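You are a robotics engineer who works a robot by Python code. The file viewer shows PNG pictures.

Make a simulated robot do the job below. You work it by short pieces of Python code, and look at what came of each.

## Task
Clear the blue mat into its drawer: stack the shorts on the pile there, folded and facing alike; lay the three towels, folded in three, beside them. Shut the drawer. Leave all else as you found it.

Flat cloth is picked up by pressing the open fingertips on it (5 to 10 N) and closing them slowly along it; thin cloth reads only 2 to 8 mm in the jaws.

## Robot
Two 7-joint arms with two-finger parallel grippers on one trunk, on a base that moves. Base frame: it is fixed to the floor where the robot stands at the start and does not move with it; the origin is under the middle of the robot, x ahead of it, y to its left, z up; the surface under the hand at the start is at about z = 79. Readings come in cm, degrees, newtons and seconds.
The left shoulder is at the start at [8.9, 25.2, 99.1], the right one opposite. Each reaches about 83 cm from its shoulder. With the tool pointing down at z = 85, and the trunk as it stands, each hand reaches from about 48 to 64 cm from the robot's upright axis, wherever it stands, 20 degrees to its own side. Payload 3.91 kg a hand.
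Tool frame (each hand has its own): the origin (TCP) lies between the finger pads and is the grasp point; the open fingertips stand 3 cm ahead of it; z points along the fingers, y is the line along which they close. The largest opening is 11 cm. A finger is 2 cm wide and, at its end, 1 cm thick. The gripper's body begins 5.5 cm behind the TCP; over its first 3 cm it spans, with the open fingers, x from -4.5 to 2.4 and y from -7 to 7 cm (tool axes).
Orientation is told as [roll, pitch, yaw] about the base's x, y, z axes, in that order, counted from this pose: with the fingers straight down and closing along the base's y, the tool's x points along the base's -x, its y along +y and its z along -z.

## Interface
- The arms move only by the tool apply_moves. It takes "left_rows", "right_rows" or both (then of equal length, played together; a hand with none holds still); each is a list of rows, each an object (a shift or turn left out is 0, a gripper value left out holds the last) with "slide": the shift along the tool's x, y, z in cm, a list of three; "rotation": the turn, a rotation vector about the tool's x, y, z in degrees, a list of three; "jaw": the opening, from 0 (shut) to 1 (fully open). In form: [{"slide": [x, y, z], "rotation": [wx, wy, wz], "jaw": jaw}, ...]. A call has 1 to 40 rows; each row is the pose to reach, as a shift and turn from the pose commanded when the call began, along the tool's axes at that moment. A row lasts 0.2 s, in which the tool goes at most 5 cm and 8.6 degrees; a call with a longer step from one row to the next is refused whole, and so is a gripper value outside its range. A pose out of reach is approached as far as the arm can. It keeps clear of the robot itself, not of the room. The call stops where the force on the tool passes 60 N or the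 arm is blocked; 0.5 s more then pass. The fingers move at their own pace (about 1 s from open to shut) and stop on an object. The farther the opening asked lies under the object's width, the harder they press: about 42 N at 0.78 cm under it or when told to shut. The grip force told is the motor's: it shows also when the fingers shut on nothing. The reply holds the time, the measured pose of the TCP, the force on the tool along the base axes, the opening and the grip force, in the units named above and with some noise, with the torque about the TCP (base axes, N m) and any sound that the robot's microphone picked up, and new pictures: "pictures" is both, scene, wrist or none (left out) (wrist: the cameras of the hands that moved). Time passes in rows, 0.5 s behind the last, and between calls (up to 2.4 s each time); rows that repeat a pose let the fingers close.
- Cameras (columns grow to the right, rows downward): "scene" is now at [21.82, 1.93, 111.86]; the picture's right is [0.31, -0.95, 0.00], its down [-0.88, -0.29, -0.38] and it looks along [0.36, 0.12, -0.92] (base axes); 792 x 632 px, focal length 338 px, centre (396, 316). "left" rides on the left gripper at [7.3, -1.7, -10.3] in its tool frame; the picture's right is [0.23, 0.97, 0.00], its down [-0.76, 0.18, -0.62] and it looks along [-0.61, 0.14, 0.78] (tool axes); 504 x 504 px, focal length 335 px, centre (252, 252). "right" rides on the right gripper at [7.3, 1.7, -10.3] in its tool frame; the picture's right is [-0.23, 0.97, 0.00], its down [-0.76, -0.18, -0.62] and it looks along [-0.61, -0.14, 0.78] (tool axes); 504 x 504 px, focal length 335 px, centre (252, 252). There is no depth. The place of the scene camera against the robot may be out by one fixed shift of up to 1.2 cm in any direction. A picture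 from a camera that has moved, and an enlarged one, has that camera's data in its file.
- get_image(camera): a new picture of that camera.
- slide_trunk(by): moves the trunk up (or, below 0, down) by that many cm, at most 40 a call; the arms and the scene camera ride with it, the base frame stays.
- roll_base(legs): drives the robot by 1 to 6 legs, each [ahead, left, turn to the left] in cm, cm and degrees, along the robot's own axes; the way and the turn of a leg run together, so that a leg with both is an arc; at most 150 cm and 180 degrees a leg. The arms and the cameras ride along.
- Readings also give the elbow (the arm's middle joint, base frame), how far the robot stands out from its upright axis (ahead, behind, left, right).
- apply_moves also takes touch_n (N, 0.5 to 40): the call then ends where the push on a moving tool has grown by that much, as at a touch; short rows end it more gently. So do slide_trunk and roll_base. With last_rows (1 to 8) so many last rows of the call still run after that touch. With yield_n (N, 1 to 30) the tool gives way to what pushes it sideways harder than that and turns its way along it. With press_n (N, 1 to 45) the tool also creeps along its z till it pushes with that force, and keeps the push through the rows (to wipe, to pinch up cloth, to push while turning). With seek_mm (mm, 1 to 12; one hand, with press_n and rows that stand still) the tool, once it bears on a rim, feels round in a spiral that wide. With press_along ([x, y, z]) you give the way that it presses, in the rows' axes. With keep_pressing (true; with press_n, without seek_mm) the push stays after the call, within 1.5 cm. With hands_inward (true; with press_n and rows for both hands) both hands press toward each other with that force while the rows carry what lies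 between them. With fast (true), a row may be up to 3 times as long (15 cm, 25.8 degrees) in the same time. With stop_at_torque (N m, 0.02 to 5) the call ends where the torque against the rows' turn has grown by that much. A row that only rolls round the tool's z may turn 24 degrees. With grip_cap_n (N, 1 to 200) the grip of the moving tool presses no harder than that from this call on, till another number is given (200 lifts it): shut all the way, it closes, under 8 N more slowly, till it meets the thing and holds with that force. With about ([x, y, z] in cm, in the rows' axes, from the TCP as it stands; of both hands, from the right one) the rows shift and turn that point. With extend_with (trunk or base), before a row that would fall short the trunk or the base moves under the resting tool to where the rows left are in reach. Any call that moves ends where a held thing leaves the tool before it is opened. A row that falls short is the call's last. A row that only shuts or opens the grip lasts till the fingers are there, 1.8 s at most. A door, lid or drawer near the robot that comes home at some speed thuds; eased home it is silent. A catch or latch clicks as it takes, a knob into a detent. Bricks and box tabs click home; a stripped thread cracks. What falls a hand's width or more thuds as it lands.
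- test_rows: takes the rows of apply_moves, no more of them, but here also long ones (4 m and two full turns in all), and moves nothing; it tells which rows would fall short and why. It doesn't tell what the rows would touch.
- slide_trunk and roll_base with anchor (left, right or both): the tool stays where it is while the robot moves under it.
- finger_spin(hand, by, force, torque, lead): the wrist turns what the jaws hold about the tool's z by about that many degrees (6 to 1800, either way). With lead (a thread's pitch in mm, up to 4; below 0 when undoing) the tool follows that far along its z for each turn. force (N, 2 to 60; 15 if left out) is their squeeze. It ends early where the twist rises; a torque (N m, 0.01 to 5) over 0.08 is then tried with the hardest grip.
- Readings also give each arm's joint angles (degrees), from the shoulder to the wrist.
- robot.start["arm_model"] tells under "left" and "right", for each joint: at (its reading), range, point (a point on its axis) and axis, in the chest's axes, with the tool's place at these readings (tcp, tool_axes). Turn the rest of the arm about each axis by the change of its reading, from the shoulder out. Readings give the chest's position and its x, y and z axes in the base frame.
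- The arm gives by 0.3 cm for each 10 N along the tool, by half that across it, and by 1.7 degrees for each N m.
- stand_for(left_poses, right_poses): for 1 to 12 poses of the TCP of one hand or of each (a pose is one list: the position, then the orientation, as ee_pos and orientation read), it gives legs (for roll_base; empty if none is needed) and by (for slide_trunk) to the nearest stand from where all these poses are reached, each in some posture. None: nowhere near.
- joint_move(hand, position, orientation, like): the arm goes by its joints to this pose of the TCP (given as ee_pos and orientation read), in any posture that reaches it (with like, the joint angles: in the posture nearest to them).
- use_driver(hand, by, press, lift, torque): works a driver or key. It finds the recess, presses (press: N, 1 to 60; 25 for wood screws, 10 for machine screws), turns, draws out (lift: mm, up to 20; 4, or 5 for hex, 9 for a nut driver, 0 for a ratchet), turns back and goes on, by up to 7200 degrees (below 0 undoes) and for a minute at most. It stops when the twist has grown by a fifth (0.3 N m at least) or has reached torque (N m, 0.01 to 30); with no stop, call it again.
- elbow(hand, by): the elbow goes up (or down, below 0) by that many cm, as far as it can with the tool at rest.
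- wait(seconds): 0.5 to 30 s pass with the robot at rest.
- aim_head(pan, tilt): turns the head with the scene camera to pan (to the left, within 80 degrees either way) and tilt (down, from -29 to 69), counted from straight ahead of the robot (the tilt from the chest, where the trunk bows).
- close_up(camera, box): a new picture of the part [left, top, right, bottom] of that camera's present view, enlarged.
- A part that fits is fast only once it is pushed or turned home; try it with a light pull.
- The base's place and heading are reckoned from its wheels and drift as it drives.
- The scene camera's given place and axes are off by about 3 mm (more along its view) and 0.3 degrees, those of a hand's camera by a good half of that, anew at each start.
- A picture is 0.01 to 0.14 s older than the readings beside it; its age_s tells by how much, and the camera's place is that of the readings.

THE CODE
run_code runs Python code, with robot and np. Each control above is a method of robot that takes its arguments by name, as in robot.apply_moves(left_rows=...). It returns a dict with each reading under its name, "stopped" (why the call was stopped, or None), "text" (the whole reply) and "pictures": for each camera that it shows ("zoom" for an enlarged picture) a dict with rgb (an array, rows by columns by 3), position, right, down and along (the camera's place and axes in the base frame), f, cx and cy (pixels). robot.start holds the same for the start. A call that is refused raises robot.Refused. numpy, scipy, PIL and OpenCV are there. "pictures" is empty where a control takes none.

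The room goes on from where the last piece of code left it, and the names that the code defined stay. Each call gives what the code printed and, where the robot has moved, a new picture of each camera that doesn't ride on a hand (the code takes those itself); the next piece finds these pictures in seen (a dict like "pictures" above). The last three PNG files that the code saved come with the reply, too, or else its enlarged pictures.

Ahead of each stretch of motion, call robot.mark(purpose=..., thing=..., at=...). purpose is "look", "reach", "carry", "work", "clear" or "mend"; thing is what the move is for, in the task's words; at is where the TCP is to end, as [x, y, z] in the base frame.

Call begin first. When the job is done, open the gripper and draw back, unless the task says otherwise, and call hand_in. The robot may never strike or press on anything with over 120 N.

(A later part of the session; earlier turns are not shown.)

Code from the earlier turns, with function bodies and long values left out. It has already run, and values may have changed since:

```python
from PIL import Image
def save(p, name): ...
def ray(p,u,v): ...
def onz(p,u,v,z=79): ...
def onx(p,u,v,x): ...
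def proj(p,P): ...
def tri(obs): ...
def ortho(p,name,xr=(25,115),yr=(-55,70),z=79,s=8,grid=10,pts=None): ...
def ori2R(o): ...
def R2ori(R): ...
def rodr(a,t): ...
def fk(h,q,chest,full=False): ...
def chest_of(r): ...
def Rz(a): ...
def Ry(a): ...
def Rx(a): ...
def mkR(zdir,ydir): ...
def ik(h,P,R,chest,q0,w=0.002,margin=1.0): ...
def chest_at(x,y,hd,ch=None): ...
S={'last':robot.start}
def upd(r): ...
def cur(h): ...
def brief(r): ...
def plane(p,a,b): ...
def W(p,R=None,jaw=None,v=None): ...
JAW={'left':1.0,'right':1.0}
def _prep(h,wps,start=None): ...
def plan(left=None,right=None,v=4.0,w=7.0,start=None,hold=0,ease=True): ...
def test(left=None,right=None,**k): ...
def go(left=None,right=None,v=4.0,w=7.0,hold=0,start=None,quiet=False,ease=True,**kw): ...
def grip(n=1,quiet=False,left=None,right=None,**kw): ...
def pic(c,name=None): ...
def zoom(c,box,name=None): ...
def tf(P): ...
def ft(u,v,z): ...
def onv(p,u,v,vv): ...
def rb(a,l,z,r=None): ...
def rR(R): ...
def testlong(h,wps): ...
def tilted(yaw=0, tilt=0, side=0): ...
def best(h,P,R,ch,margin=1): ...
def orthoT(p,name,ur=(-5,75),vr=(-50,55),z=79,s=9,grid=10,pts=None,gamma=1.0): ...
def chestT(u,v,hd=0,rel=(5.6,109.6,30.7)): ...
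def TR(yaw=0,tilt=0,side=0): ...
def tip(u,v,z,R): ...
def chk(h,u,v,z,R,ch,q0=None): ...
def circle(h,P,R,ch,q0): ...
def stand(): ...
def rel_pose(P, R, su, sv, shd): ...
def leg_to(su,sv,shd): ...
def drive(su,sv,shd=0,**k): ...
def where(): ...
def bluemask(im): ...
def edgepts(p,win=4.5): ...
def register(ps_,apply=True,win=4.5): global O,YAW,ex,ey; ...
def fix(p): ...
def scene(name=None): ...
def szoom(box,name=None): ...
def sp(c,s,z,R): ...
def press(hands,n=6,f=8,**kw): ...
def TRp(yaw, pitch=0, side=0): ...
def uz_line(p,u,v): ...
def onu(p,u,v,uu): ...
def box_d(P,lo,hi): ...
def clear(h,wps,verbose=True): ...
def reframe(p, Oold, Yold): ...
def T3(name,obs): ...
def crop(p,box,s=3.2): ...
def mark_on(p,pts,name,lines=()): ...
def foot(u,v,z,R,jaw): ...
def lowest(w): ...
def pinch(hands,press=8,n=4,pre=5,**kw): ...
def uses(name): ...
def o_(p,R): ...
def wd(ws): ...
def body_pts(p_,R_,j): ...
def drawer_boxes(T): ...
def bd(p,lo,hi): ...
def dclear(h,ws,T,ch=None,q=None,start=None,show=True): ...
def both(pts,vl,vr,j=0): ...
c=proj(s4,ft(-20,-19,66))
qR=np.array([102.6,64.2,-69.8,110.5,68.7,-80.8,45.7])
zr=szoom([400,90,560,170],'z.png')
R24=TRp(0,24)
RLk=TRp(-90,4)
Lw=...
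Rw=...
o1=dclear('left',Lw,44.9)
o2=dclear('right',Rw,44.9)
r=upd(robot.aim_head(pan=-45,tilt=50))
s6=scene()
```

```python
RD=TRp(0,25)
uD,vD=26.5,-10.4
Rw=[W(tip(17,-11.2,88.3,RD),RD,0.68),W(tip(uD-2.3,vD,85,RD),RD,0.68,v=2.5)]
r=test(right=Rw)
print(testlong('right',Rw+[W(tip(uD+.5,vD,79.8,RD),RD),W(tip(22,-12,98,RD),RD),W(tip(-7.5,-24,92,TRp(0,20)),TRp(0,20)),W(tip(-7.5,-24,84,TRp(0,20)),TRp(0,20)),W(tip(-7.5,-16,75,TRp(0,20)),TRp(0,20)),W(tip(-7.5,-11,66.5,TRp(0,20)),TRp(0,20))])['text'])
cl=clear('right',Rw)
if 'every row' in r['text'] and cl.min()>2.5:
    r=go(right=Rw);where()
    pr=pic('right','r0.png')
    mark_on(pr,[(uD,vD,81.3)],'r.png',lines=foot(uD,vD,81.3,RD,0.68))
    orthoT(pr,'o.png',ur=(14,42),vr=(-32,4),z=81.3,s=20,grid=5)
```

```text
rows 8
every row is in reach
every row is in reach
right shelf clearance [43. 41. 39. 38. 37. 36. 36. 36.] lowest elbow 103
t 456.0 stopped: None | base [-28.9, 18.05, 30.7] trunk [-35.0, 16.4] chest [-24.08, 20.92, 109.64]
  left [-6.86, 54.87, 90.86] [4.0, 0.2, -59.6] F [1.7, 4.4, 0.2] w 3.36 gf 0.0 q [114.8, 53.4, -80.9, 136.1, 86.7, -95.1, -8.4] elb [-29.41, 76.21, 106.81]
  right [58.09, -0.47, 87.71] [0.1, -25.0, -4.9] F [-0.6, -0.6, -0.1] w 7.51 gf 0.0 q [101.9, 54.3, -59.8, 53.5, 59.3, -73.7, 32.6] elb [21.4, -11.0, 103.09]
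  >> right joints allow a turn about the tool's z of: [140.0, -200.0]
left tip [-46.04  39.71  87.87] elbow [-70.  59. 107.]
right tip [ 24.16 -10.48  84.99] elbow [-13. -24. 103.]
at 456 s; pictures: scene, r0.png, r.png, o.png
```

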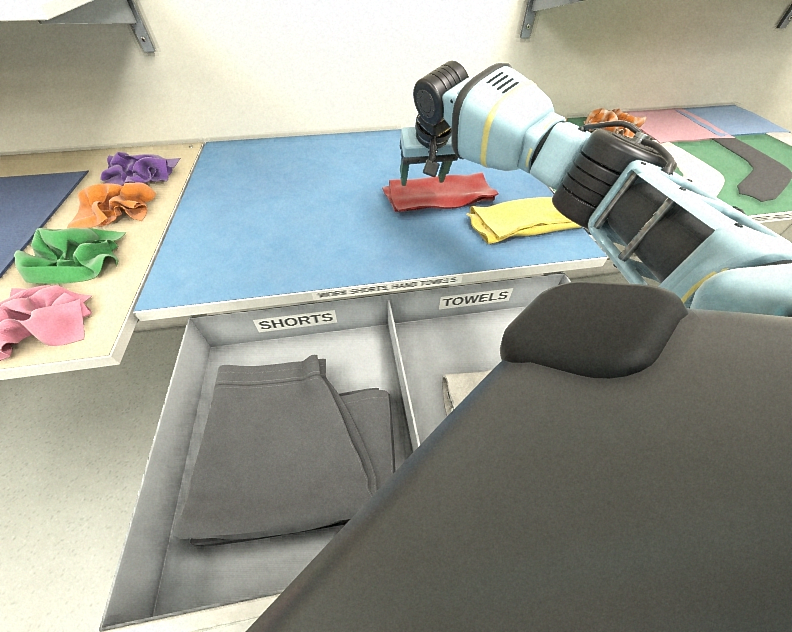

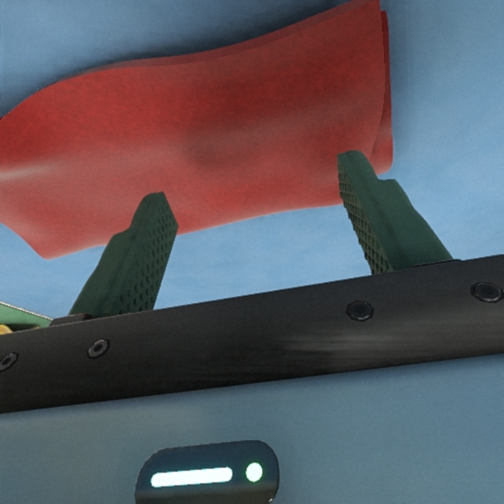

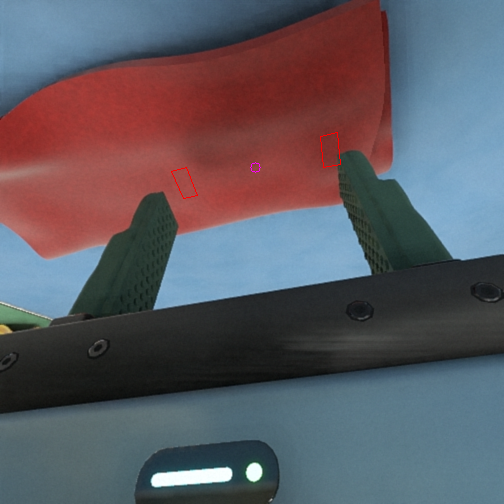

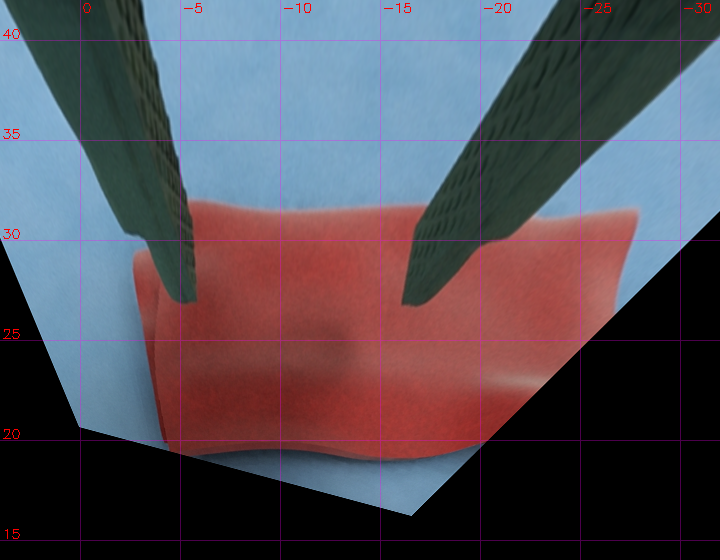

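```python
uD,vD=26.1,-9.5
r=go(right=[W(tip(uD-.65,vD,81.7,RD),RD,0.68,v=1.2)],quiet=True)
r=pinch(['right'],press=9,n=5,pre=6)
pr=pic('right','r.png')
z=szoom([370,140,520,240],'z.png')
```

```text
t 462.0 stopped: None | base [-28.9, 18.05, 30.7] trunk [-35.0, 16.4] chest [-24.15, 20.95, 109.64]
  left [-6.94, 54.91, 90.86] [4.0, 0.1, -59.6] F [1.9, 4.5, 0.1] w 3.36 gf 0.1 q [114.8, 53.4, -80.9, 136.1, 86.7, -95.1, -8.4] elb [-29.41, 76.21, 106.81]
  right [60.19, 0.31, 83.46] [-0.3, -25.6, -4.2] F [0.5, -1.5, 10.1] w 1.34 gf 40.3 q [101.2, 46.7, -59.4, 39.3, 57.9, -66.6, 26.6] elb [22.28, -6.8, 101.82]
  >> right joints allow a turn about the tool's z of: [150.0, -200.0]
left tip [-46.12  39.74  87.87] elbow [-70.  59. 107.]
right tip [26.22 -9.54 80.75] elbow [-12. -20. 102.]
at 462 s; pictures: scene, r.png, z.png
```

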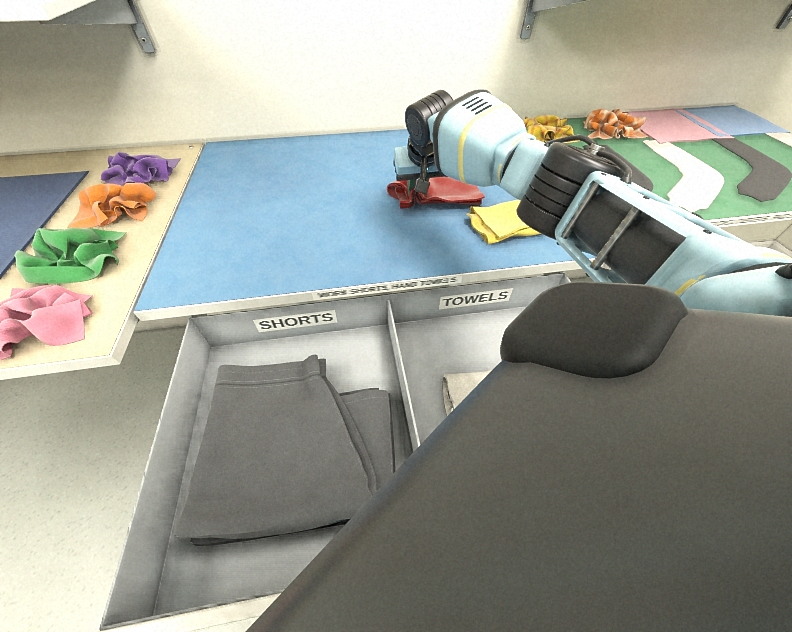

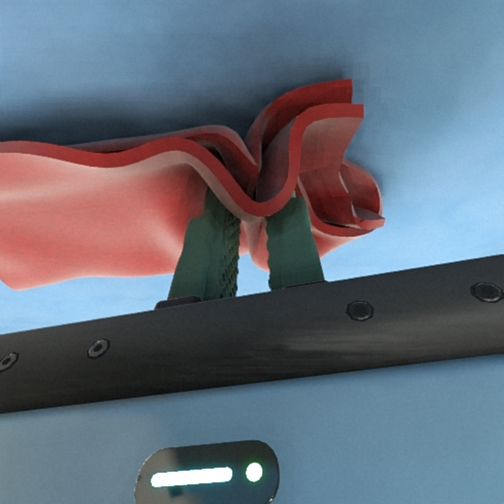

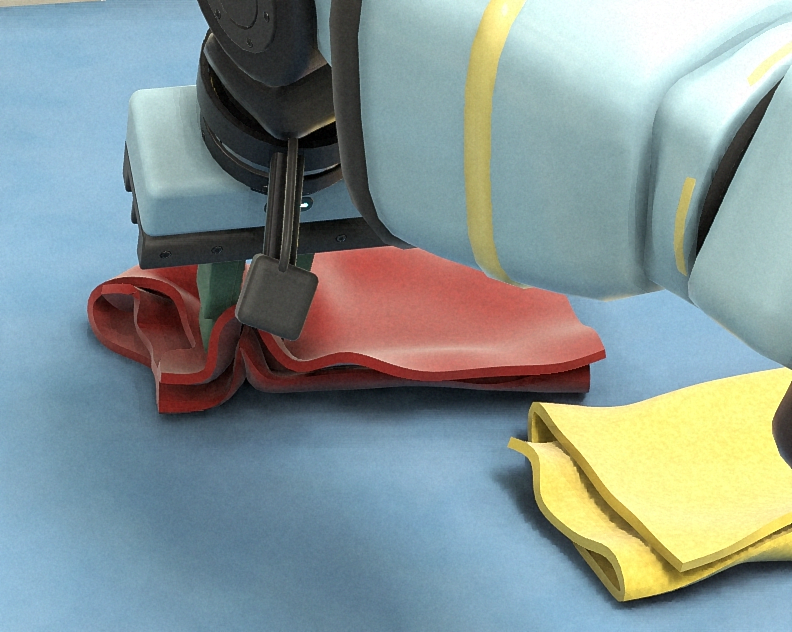

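```python
R22=TRp(0,22)
Rw=[W(tip(25.9,-9.3,85,RD),RD,0,v=2),W(tip(24.3,-9.5,93,RD),RD,0),W(tip(18,-10,101,RD),RD,0),W(tip(2,-12.5,101.5,TRp(0,24)),TRp(0,24),0),W(tip(-7.2,-19,98,R22),R22,0),W(tip(-8,-24,92,R22),R22,0,v=2.2)]
r=test(right=Rw,v=2.8);cl=clear('right',Rw)
if 'every row' in r['text'] and cl.min()>2.5:
    robot.mark(purpose="carry",thing="red towel",at=[float(a) for a in tip(-7.7,-11,67,R22)])
    r=go(right=Rw,v=2.8);where()
    pr=pic('right','r.png')
    s7=scene();c7=proj(s7,ft(-8,-25,83));print(c7)
    z7=szoom([int(c7[0]-100),int(c7[1]-90),int(c7[0]+100),int(c7[1]+80)],'z.png')
```

```text
rows 24
every row is in reach
right shelf clearance [37. 37. 36. 35. 34. 34. 35. 37. 39. 41. 43. 45. 47. 48. 48. 48. 48. 48. 48.] lowest elbow 102
t 467.3 stopped: None | base [-28.9, 18.05, 30.7] trunk [-35.0, 16.4] chest [-24.07, 20.93, 109.66]
  left [-6.87, 54.88, 90.85] [4.0, 0.2, -59.5] F [1.8, 4.7, 0.1] w 3.36 gf 0.0 q [114.8, 53.4, -80.9, 136.1, 86.7, -95.1, -8.4] elb [-29.41, 76.21, 106.81]
  right [25.2, -11.5, 94.48] [0.1, -21.5, -4.6] F [-0.9, -0.3, -0.4] w 1.2 gf 33.9 q [102.8, 117.4, -70.6, 134.7, 80.3, -74.3, 57.0] elb [-3.99, -32.39, 113.51]
  >> right joints allow a turn about the tool's z of: [110.0, -230.0]
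left tip [-46.06  39.72  87.86] elbow [-70.  59. 107.]
right tip [ -7.93 -24.06  91.69] elbow [-36. -47. 114.]
[537.66 278.97]
at 468 s; pictures: scene, r.png, z.png
```

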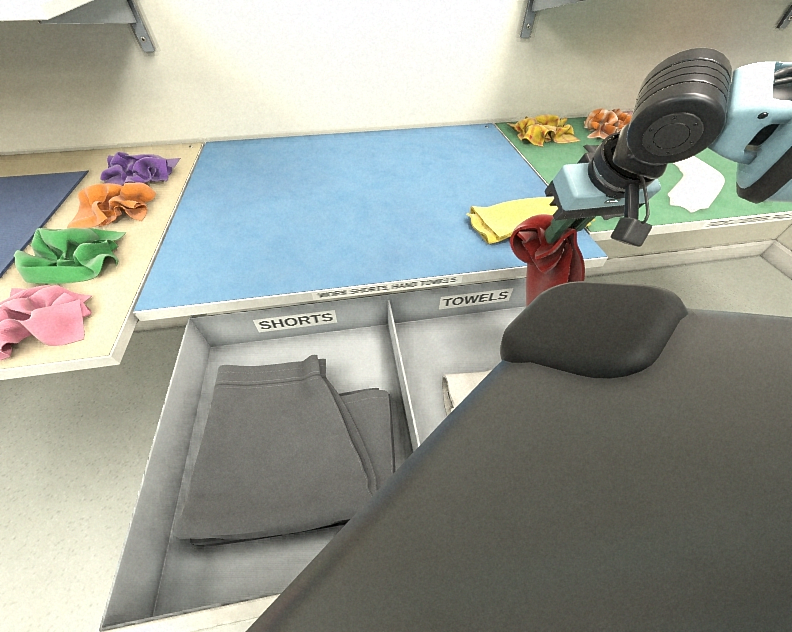

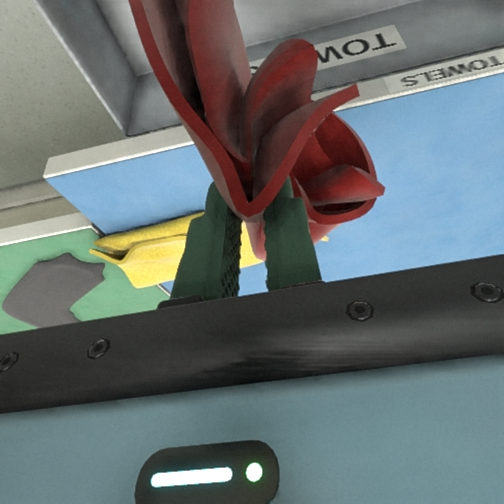

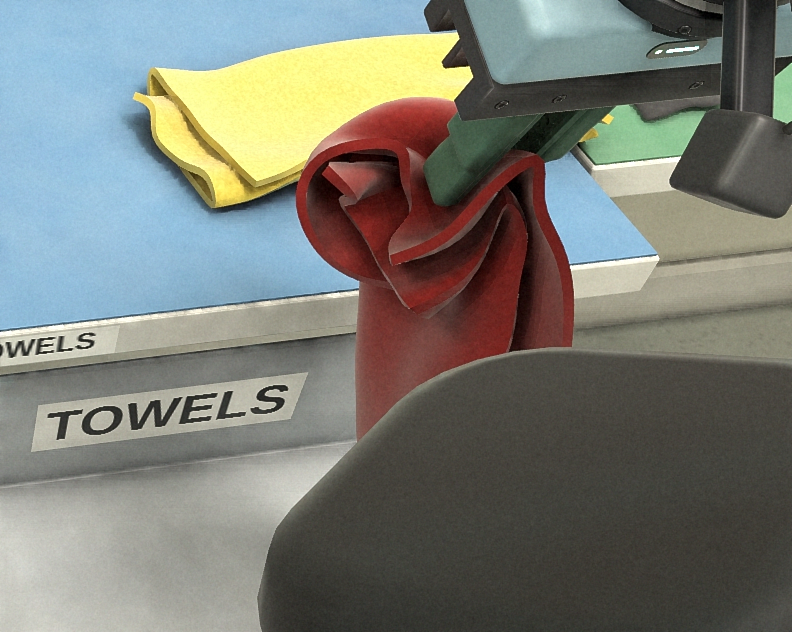

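```python
Rw=[W(tip(u,v,z,R22),R22,0,sp) for u,v,z,sp in [(-7.9,-28.6,87,1.6),(-7.9,-28.8,83.6,1.3),(-7.8,-24.4,79.9,1.6),(-7.7,-19.9,76,1.7),(-7.7,-16.2,71.6,1.6),(-7.7,-14.4,67.9,1.2)]]
r=test(right=Rw);o=dclear('right',Rw,44.9)
if 'every row' in r['text'] and o[0].min()>1.5:
    r=go(right=Rw);where()
    pr=pic('right','r.png')
    s7=scene();c7=proj(s7,ft(-8,-14,67))
    z7=szoom([int(c7[0]-100),int(c7[1]-90),int(c7[0]+100),int(c7[1]+80)],'z.png')
    orthoT(pr,'o.png',ur=(-20,8),vr=(-40,0),z=67.3,s=15,grid=5)
```

```text
rows 22
every row is in reach
right hand [14.3 13.3 12.4 11.4 10.5  9.5  8.7  8.1  7.6  7.2  7.   6.8  6.8  6.8  6.8  7.   7.3  7.1  6.8  6.7  6.7  6.7] 
  arm [30. 29. 28. 27. 26. 25. 23. 23. 22. 21. 20. 19. 18. 17. 17. 16. 15. 14. 13. 13. 12. 12.] q [  94.   85. -105.  124.   36.  -58.   96.] elb [-22. -39. 106.]
t 472.5 stopped: None | base [-28.9, 18.05, 30.7] trunk [-35.0, 16.4] chest [-24.06, 20.94, 109.56]
  left [-6.87, 54.88, 90.85] [4.0, 0.2, -59.6] F [1.9, 4.3, 0.2] w 3.36 gf 0.1 q [114.9, 53.4, -80.8, 136.1, 86.8, -95.2, -8.4] elb [-29.41, 76.21, 106.81]
  right [26.13, -1.82, 70.68] [0.0, -22.2, -4.3] F [-0.3, -0.6, 1.6] w 1.2 gf 34.4 q [91.1, 85.6, -101.3, 124.7, 35.9, -58.6, 96.1] elb [11.11, -25.79, 105.3]
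  >> right joints allow a turn about the tool's z of: [70.0, -270.0]
left tip [-46.05  39.72  87.86] elbow [-70.  59. 107.]
right tip [ -7.73 -14.33  67.9 ] elbow [-22. -39. 105.]
at 473 s; pictures: scene, r.png, z.png, o.png
```

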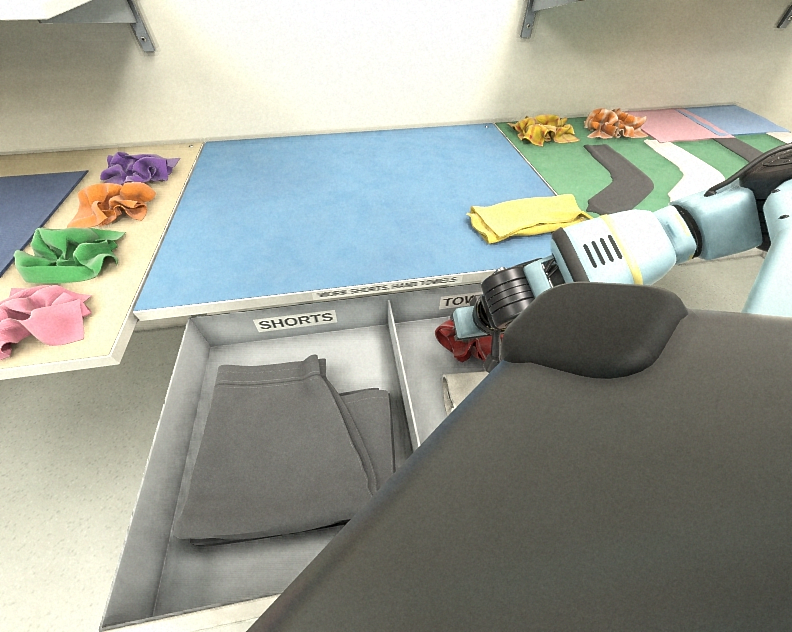

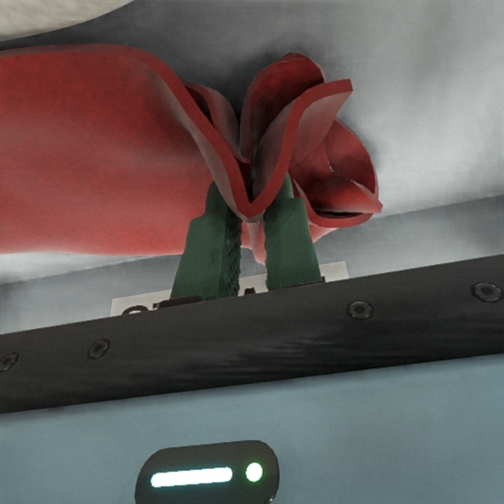

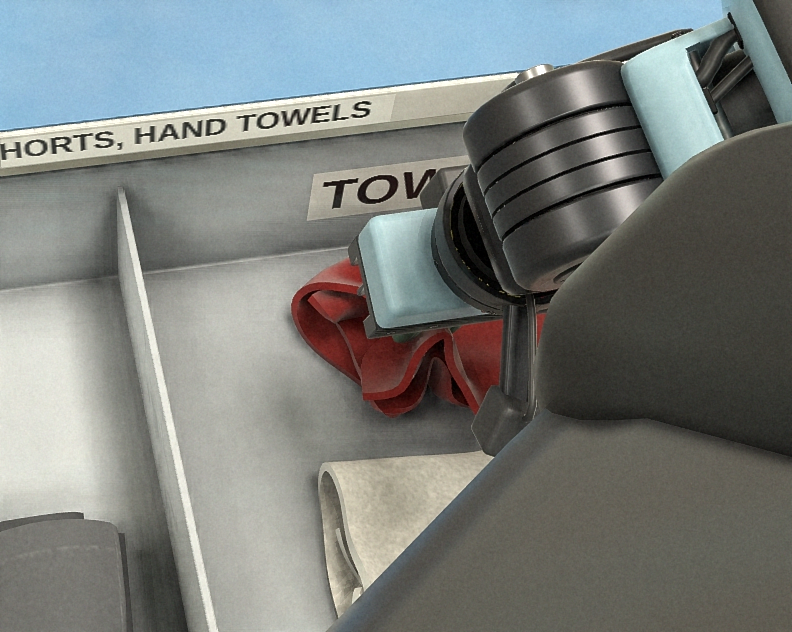

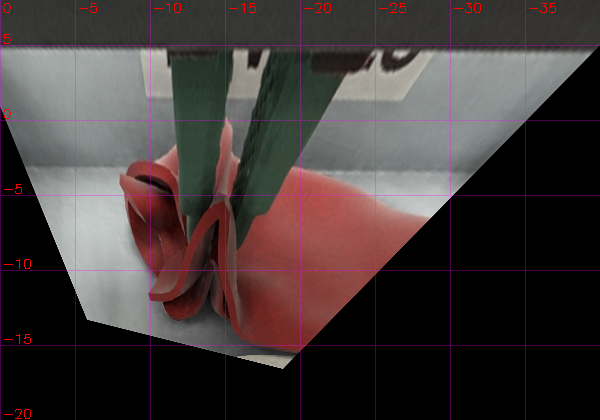

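```python
robot.mark(purpose="clear",thing="red towel",at=[float(a) for a in tip(-9,-20,75,R22)])
n=7
rows=[dict(jaw=0.0)]*3+[dict(jaw=float(j),slide=[0,float(s),0]) for j,s in zip(np.linspace(0.19,0.76,n),np.linspace(0.3,2.2,n))]
rows+= [dict(rows[-1])]
r=upd(robot.apply_moves(right_rows=rows,press_n=6));JAW['right']=0.76;brief(r);where()
pr0=pic('right','r0.png')
Rm=TRp(10,10)
Rw=[W(tip(-8.6,-12.3,70.5,R22),R22,0.76,1.8),W(tip(-9.3,-18,75,TRp(3,16)),TRp(3,16),0.6),W(tip(-9,-24,77,TRp(0,10)),TRp(0,10),0.4)]
r=test(right=Rw);o=dclear('right',Rw,44.9)
if 'every row' in r['text'] and o[0].min()>1.5:
    r=go(right=Rw,v=3);where()
    pr=pic('right','r.png')
    orthoT(pr,'o.png',ur=(-24,4),vr=(-42,0),z=67.5,s=18,grid=5)
```

```text
t 475.0 stopped: None | base [-28.9, 18.05, 30.7] trunk [-35.0, 16.4] chest [-24.06, 20.93, 109.56]
  left [-6.87, 54.87, 90.85] [4.0, 0.2, -59.6] F [1.7, 4.5, 0.4] w 3.36 gf 0.0 q [114.9, 53.4, -80.8, 136.1, 86.8, -95.2, -8.4] elb [-29.41, 76.21, 106.81]
  right [26.37, 0.34, 70.57] [0.1, -21.7, -4.4] F [-1.0, -0.4, 0.0] w 8.38 gf 0.1 q [91.3, 82.1, -100.1, 124.0, 37.2, -61.2, 97.1] elb [12.52, -24.5, 104.4]
  >> right joints allow a turn about the tool's z of: [70.0, -270.0]
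left tip [-46.05  39.71  87.86] elbow [-70.  59. 107.]
right tip [ -7.68 -12.16  67.78] elbow [-21. -38. 104.]
rows 7
every row is in reach
right hand [5.  5.7 7.6 8.3 8.1 8.1 8. ] 
  arm [12. 14. 15. 16. 17. 17. 17.] q [ 98. 107. -92. 126.  72. -61.  60.] elb [-31. -46. 111.]
t 477.0 stopped: None | base [-28.9, 18.05, 30.7] trunk [-35.0, 16.4] chest [-24.06, 20.93, 109.57]
  left [-6.87, 54.88, 90.85] [4.0, 0.2, -59.5] F [1.9, 4.7, 0.4] w 3.36 gf 0.0 q [114.9, 53.4, -80.8, 136.1, 86.8, -95.2, -8.4] elb [-29.41, 76.21, 106.81]
  right [24.6, -11.37, 80.08] [-0.1, -10.4, -4.5] F [-1.1, -0.4, 0.3] w 4.37 gf 0.0 q [97.5, 107.6, -91.6, 126.5, 71.1, -61.4, 60.4] elb [1.41, -31.21, 111.3]
  >> right joints allow a turn about the tool's z of: [110.0, -230.0]
left tip [-46.06  39.72  87.86] elbow [-70.  59. 107.]
right tip [ -9.1  -23.98  77.13] elbow [-31. -46. 111.]
at 477 s; pictures: scene, r0.png, r.png, o.png
```

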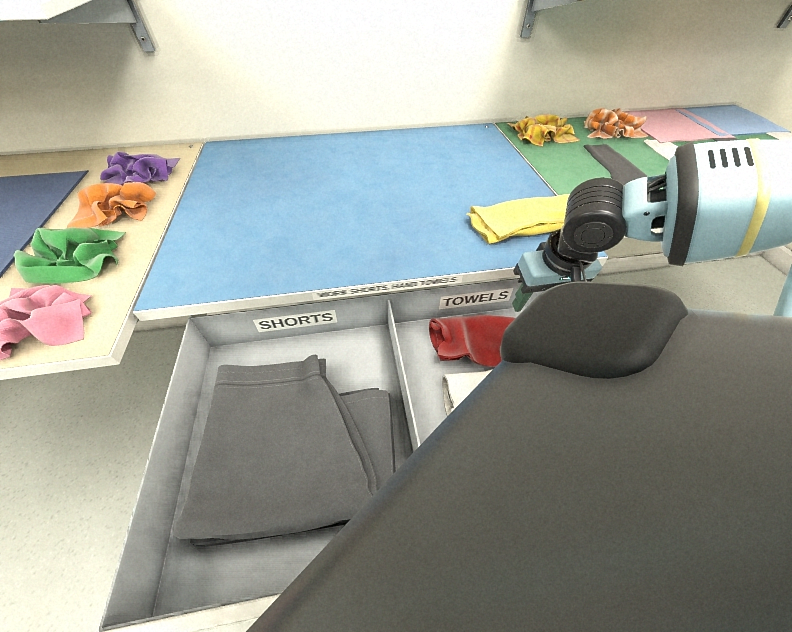

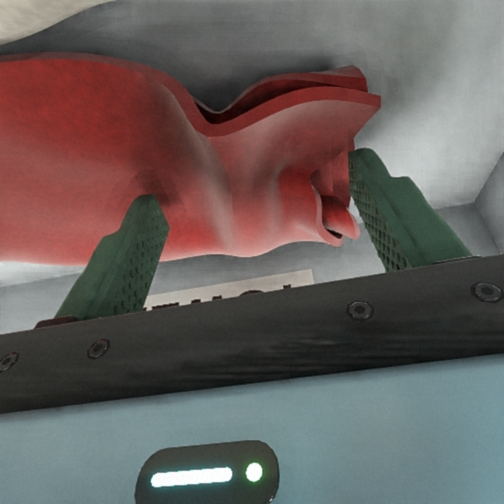

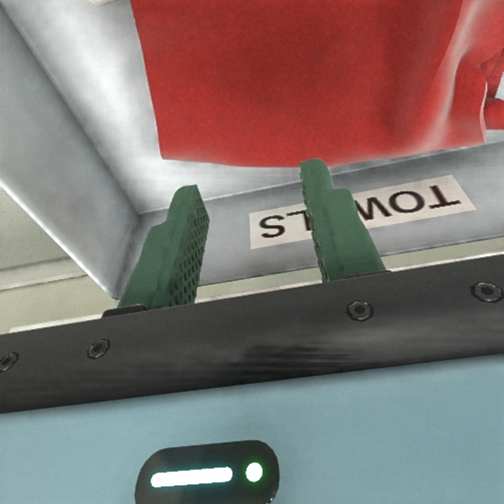

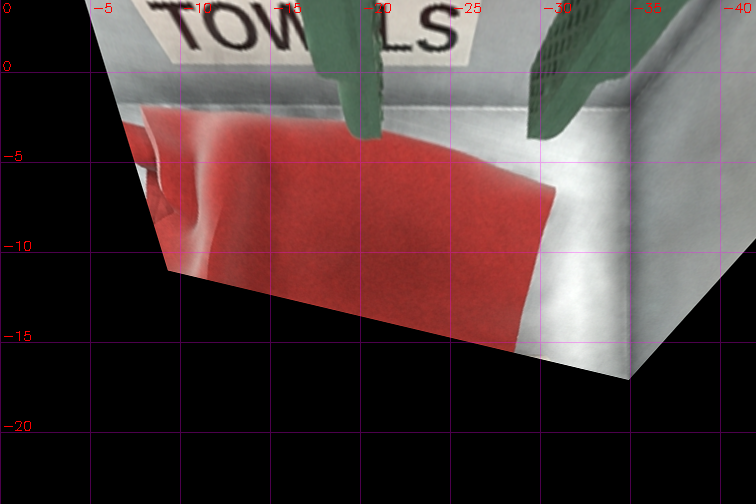

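```python
RY=TRp(0,4)
uY,vY=13.3,-29.0
Rw=[W(tip(-7,-25.5,83.5,TRp(0,9)),TRp(0,9),0.5),W(tip(3,-27.7,87.5,TRp(0,6)),TRp(0,6),0.65),W(tip(uY-.5,vY,85.5,RY),RY,0.68,v=2.5)]
r=test(right=Rw);o=dclear('right',Rw,44.9);cl=clear('right',Rw)
print(testlong('right',Rw+[W(tip(uY,vY,79.8,RY),RY),W(tip(10,-26,100,RY),RY),W(tip(-10,-24,100,RY),RY)])['text'])
if 'every row' in r['text'] and o[0].min()>1.5 and cl.min()>2.5:
    robot.mark(purpose="reach",thing="yellow towel",at=[float(a) for a in tip(uY,vY,80.5,RY)])
    r=go(right=Rw);where()
    pr=pic('right','r0.png')
    mark_on(pr,[(uY,vY,81)],'r.png',lines=foot(uY,vY,81,RY,0.68))
    orthoT(pr,'o.png',ur=(0,28),vr=(-50,-14),z=81,s=20,grid=5)
    z=szoom([420,290,540,400],'z.png')
    Image.open('r.png').save('r.png')
```

```text
rows 10
every row is in reach
right hand [7.8 7.6 7.4 7.8 8.4 8.4 8.3 7.8 7.  6.4] 
  arm [19. 21. 22. 23. 24. 24. 24. 23. 22. 22.] q [106.  79. -74.  63.  85. -87.  19.] elb [-19. -36. 107.]
right shelf clearance [49. 46. 43. 39. 35. 32. 30. 27. 26. 25.] lowest elbow 107
every row is in reach
t 479.4 stopped: None | base [-28.9, 18.05, 30.7] trunk [-35.0, 16.4] chest [-24.06, 20.93, 109.68]
  left [-6.86, 54.88, 90.85] [4.0, 0.2, -59.6] F [1.6, 4.8, 0.2] w 3.36 gf 0.1 q [114.7, 53.4, -80.9, 136.1, 86.6, -95.1, -8.5] elb [-29.41, 76.21, 106.81]
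  right [46.4, -18.12, 88.3] [0.0, -3.7, -4.4] F [-1.2, 0.4, 0.2] w 7.39 gf 0.1 q [104.0, 78.9, -70.9, 62.7, 84.8, -87.4, 18.6] elb [14.72, -22.71, 106.99]
  >> right joints allow a turn about the tool's z of: [150.0, -190.0]
left tip [-46.04  39.72  87.86] elbow [-70.  59. 107.]
right tip [ 12.82 -28.99  85.31] elbow [-19. -36. 107.]
at 479 s; pictures: scene, o.png, z.png, r.png
```

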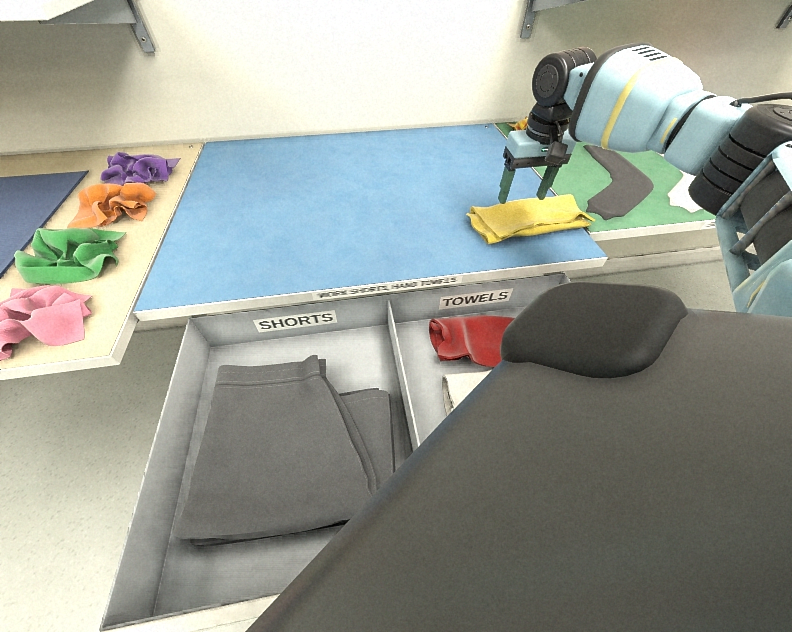

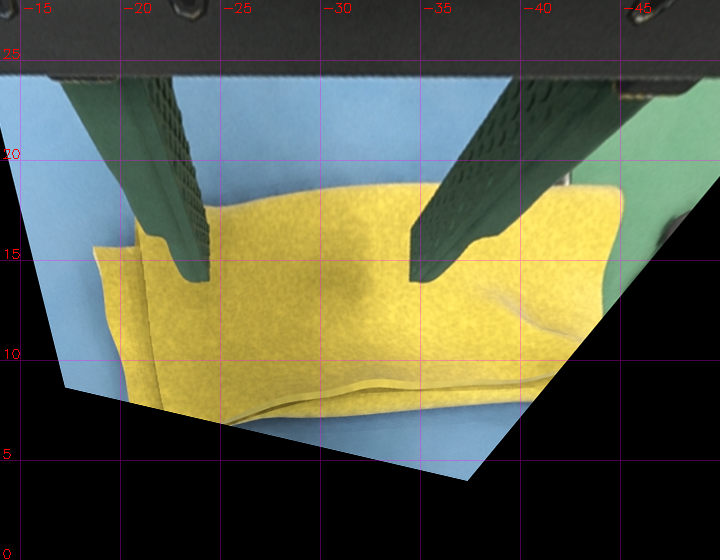

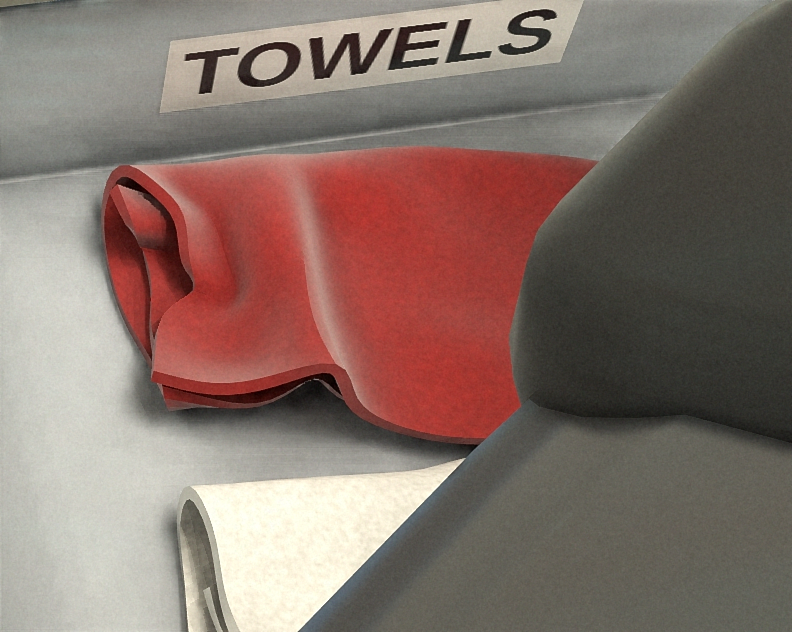

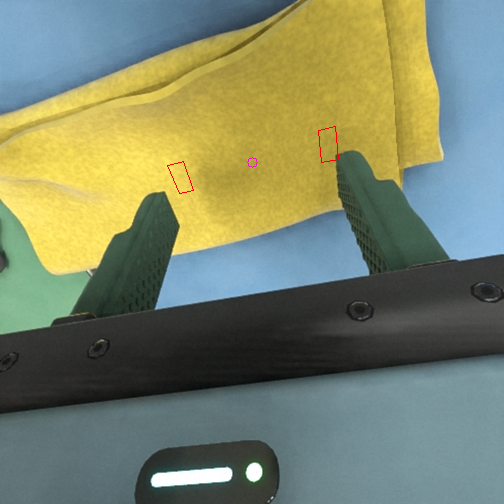

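```python
uY,vY=12.8,-27.8
r=go(right=[W(tip(uY-.1,vY,81.3,RY),RY,0.68,v=1.3)],quiet=True)
r=pinch(['right'],press=9,n=5,pre=6)
pr=pic('right','r.png')
z=szoom([455,160,605,260],'z.png')
```

```text
t 485.9 stopped: None | base [-28.9, 18.05, 30.7] trunk [-35.0, 16.4] chest [-24.15, 20.96, 109.68]
  left [-6.94, 54.93, 90.87] [4.0, 0.1, -59.6] F [1.7, 4.4, 0.3] w 3.36 gf 0.1 q [114.7, 53.4, -80.9, 136.1, 86.6, -95.1, -8.5] elb [-29.41, 76.21, 106.81]
  right [46.51, -17.04, 83.21] [0.3, -4.5, -4.6] F [-1.0, -0.3, 8.0] w 0.79 gf 38.9 q [97.3, 77.6, -71.6, 62.8, 86.4, -79.5, 20.3] elb [14.88, -22.3, 105.6]
  >> right joints allow a turn about the tool's z of: [150.0, -190.0]
left tip [-46.13  39.76  87.88] elbow [-70.  59. 107.]
right tip [ 12.89 -27.89  80.22] elbow [-18. -36. 106.]
at 486 s; pictures: scene, r.png, z.png
```

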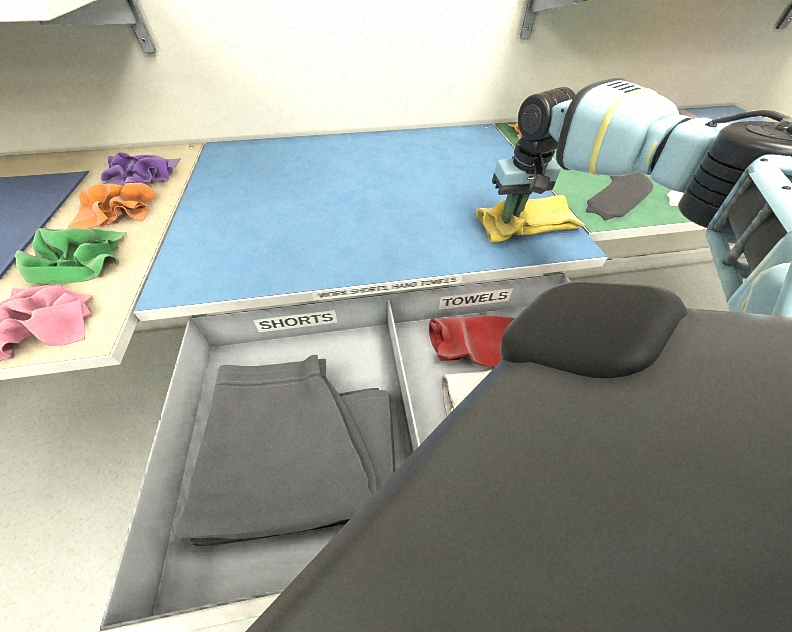

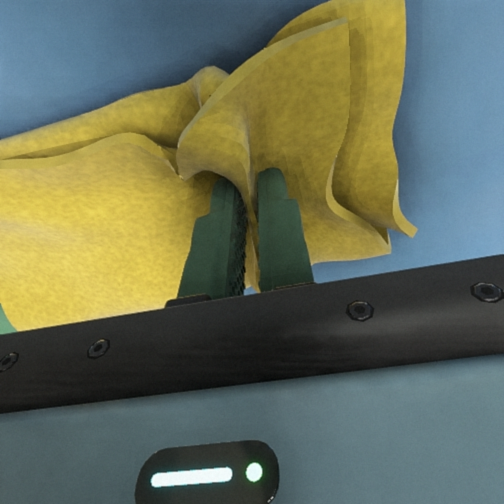

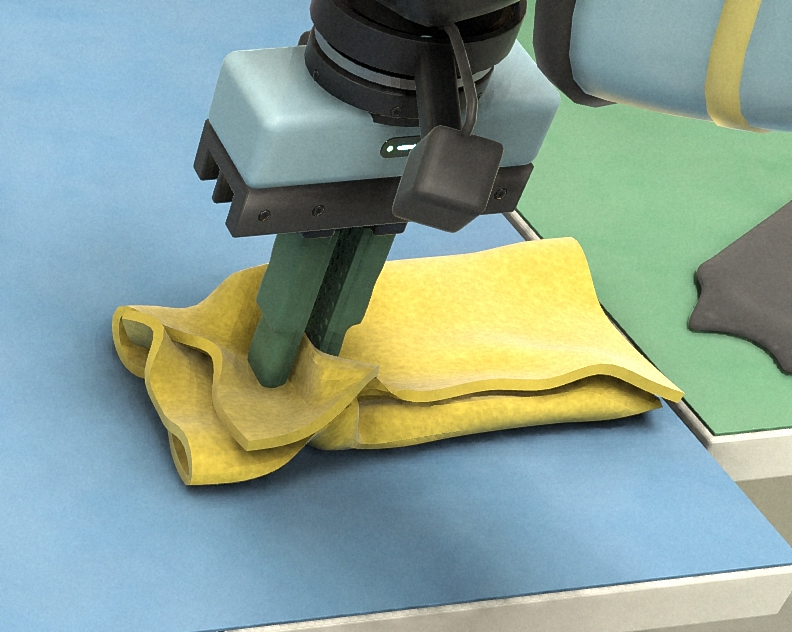

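```python
robot.mark(purpose="carry",thing="yellow towel",at=[float(a) for a in tip(-35.5,-14,67,RY)])
r=go(right=[W(tip(12.7,-27.6,83,RY),RY,0,v=1.5),W(tip(12.5,-27.6,88.5,RY),RY,0,v=2.2)]);where()
pr=pic('right','r.png')
z=szoom([455,130,625,260],'z.png')
```

```text
t 487.5 stopped: None | base [-28.9, 18.05, 30.7] trunk [-35.0, 16.4] chest [-24.07, 20.92, 109.69]
  left [-6.86, 54.88, 90.86] [4.0, 0.2, -59.6] F [2.0, 4.7, 0.3] w 3.36 gf 0.1 q [114.7, 53.4, -80.9, 136.1, 86.6, -95.1, -8.5] elb [-29.41, 76.21, 106.81]
  right [46.22, -16.61, 91.11] [-0.1, -3.9, -4.5] F [-0.7, -0.1, -0.1] w 0.79 gf 38.5 q [104.7, 78.4, -66.4, 65.4, 82.3, -92.3, 21.3] elb [14.82, -22.5, 107.2]
  >> right joints allow a turn about the tool's z of: [150.0, -190.0]
left tip [-46.04  39.72  87.87] elbow [-70.  59. 107.]
right tip [ 12.53 -27.5   88.12] elbow [-19. -36. 107.]
at 488 s; pictures: scene, r.png, z.png
```

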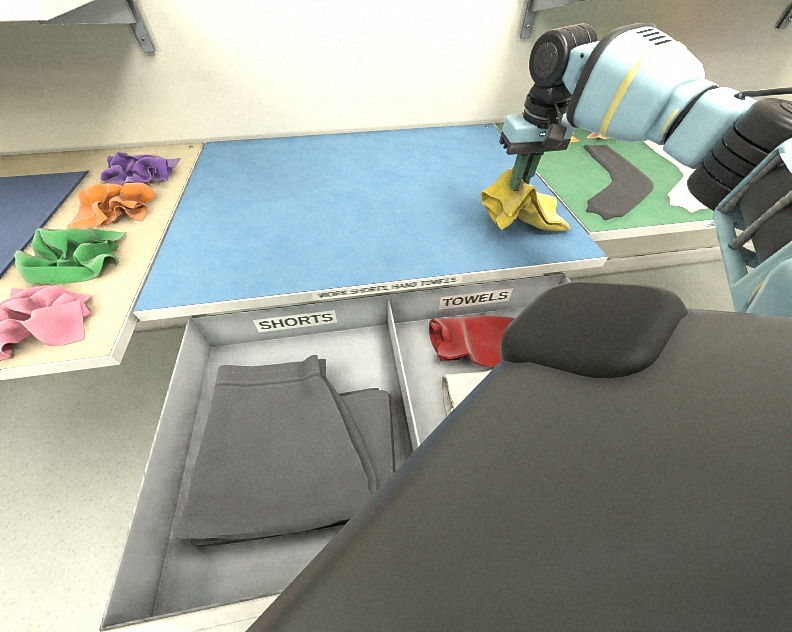

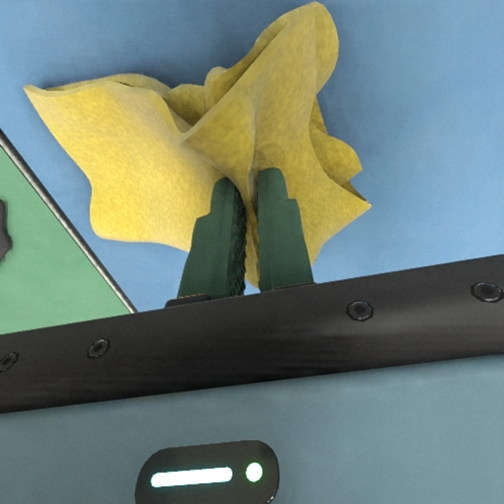

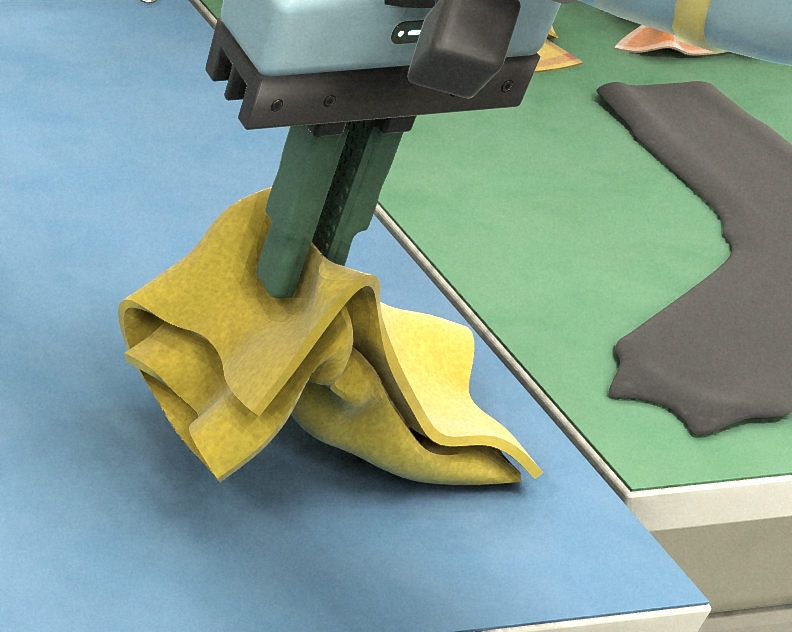

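```python
Rw=[W(tip(12,-27.6,95,RY),RY,0),W(tip(7,-27,100.5,RY),RY,0),W(tip(-8,-25,100,RY),RY,0)]
r=test(right=Rw,v=2.6)
if 'every row' in r['text']:
    r=go(right=Rw,v=2.6);where()
    pr=pic('right','r.png')
    s7=scene();c7=proj(s7,ft(-8,-25,91))
    z7=szoom([int(c7[0]-100),int(c7[1]-90),int(c7[0]+100),int(c7[1]+80)],'z.png')
chC=chestT(-70,-12,0);q=np.array(S['last']['right_joint angles'])
for u,v,z,pt in [(-8,-25,100,4),(-22,-26,95,2),(-35.5,-28,86,0),(-35.5,-22,78,0),(-35.5,-14,67,0),(-35.5,-11,67,0)]: q=chk('right',u,v,z,TRp(0,pt),chC,q)
```

```text
rows 13
every row is in reach
t 490.8 stopped: None | base [-28.9, 18.05, 30.7] trunk [-35.0, 16.4] chest [-24.06, 20.93, 109.6]
  left [-6.87, 54.88, 90.83] [4.0, 0.2, -59.5] F [1.8, 4.6, 0.4] w 3.36 gf 0.1 q [114.9, 53.4, -80.8, 136.1, 86.8, -95.2, -8.4] elb [-29.41, 76.21, 106.81]
  right [25.96, -12.45, 103.0] [-0.3, -3.7, -4.4] F [-0.7, 0.3, -0.4] w 0.79 gf 37.6 q [117.7, 103.4, -62.7, 116.3, 98.7, -109.2, 49.5] elb [2.99, -30.69, 110.21]
  >> right joints allow a turn about the tool's z of: [120.0, -220.0]
left tip [-46.06  39.72  87.84] elbow [-70.  59. 107.]
right tip [ -8.   -24.96 100.01] elbow [-30. -45. 110.]
right (-8, -25, 100) [ 127.   20.  -76.   69.   87. -105.   49.] err 0.0 0.0 elb [-31. -46. 113.] wr [-10. -25. 122.]
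right (-22, -26, 95) [ 121.   35.  -75.  109.   93. -103.   74.] err 0.0 0.0 elb [-34. -54. 109.] wr [-23. -26. 117.]
right (-35.5, -28, 86) [110.  45. -80. 138.  87. -97.  92.] err 0.0 0.0 elb [-37. -59. 104.] wr [-36. -28. 108.]
right (-35.5, -22, 78) [102.  33. -89. 131.  72. -93.  97.] err 0.0 0.0 elb [-35. -53.  99.] wr [-36. -22. 100.]
right (-35.5, -14, 67) [ 92.  18. -98. 112.  59. -86.  97.] err 0.0 0.0 elb [-34. -45.  93.] wr [-36. -14.  89.]
right (-35.5, -11, 67) [ 92.  13. -97. 108.  59. -87.  98.] err 0.0 0.0 elb [-34. -42.  92.] wr [-36. -11.  89.]
at 491 s; pictures: scene, r.png, z.png
```

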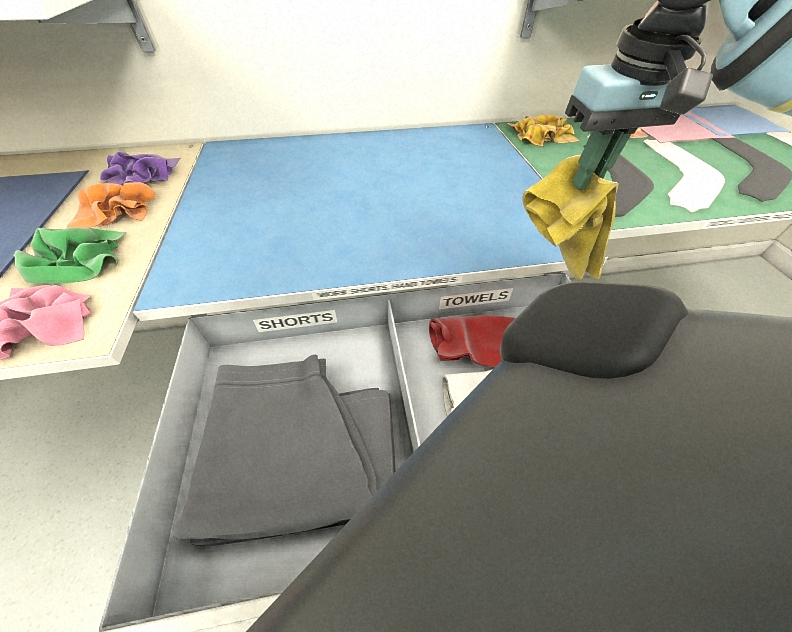

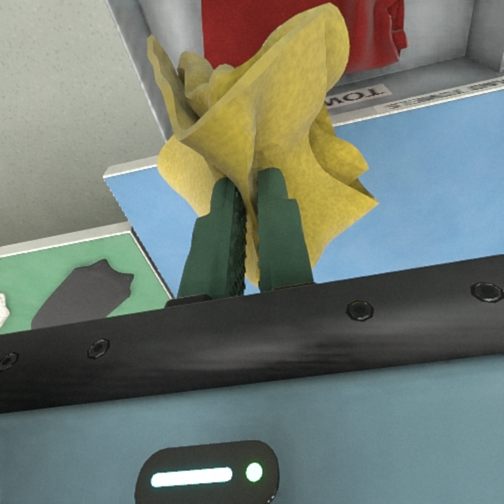

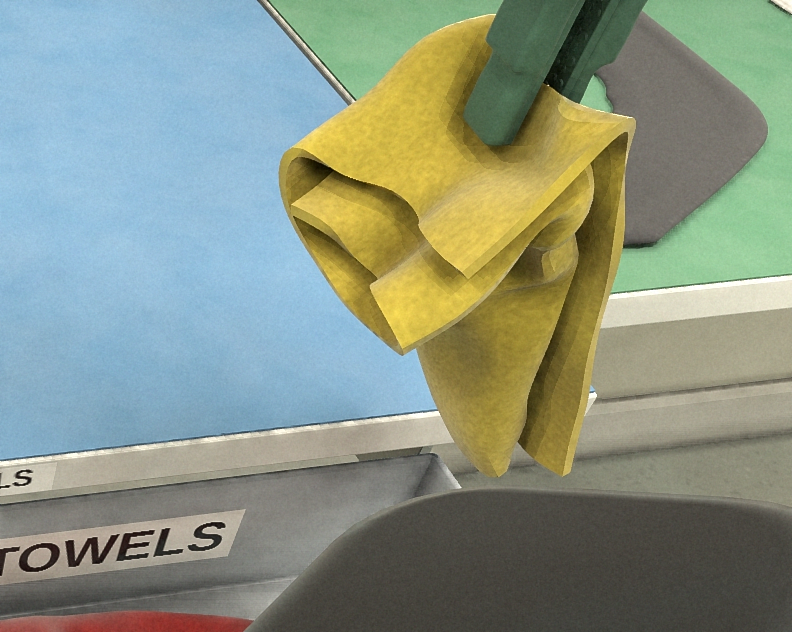

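```python
r=drive(-70.5,-12,0,anchor='right')
r=upd(robot.aim_head(pan=0,tilt=58))
s8=scene();register(s8);where();print(stand())
```

```text
t 497.3 stopped: None | base [-34.9, 5.1, -3.8] trunk [-34.9, 16.6] chest [-29.5, 4.93, 109.49]
  left [3.89, 23.1, 90.88] [4.0, 0.2, -94.2] F [3.9, 2.6, 0.3] w 3.36 gf 0.1 q [115.0, 53.4, -80.7, 136.1, 86.9, -95.3, -8.4] elb [-2.52, 53.5, 106.68]
  right [26.15, -11.84, 103.04] [-0.3, -3.9, -4.2] F [-0.3, 0.4, -0.3] w 0.79 gf 38.4 q [125.1, 18.4, -71.8, 67.4, 82.9, -107.3, 48.5] elb [2.31, -30.2, 111.9]
  stand [-70.2 -12.2   0.7]
register du -0.66 dv 1.85 dyaw 0.10 {'L': (40, 64), 'R': (32, 33), 'F': (64, 81), 'B': (63, 82)}
left tip [-32.12   6.98  87.89] elbow [-41.  37. 107.]
right tip [ -7.26 -26.17 100.05] elbow [-30. -46. 112.]
(np.float64(-69.60637695216488), np.float64(-13.976197106396977), np.float64(0.614276286079539))
at 499 s; pictures: scene
```

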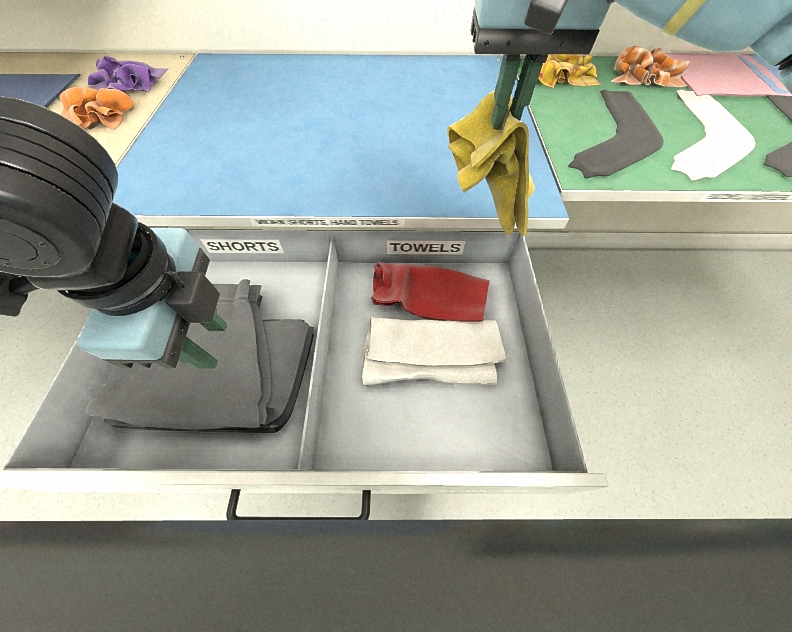

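```python
z8=szoom([420,80,570,250],'z.png')
zb=szoom([300,230,600,490],'zb.png')
orthoT(zb,'o.png',ur=(-47,3),vr=(-42,2),z=67.3,s=14,grid=5)
for nm,px in (('front top inner',(450,472)),('front top outer',(450,486))): print(nm,tf(onz(s8,*px,76)).round(1))
```

```text
front top inner [-43.5 -20.8  76. ]
front top outer [-45.1 -20.7  76. ]
at 499 s; pictures: z.png, zb.png, o.png
```

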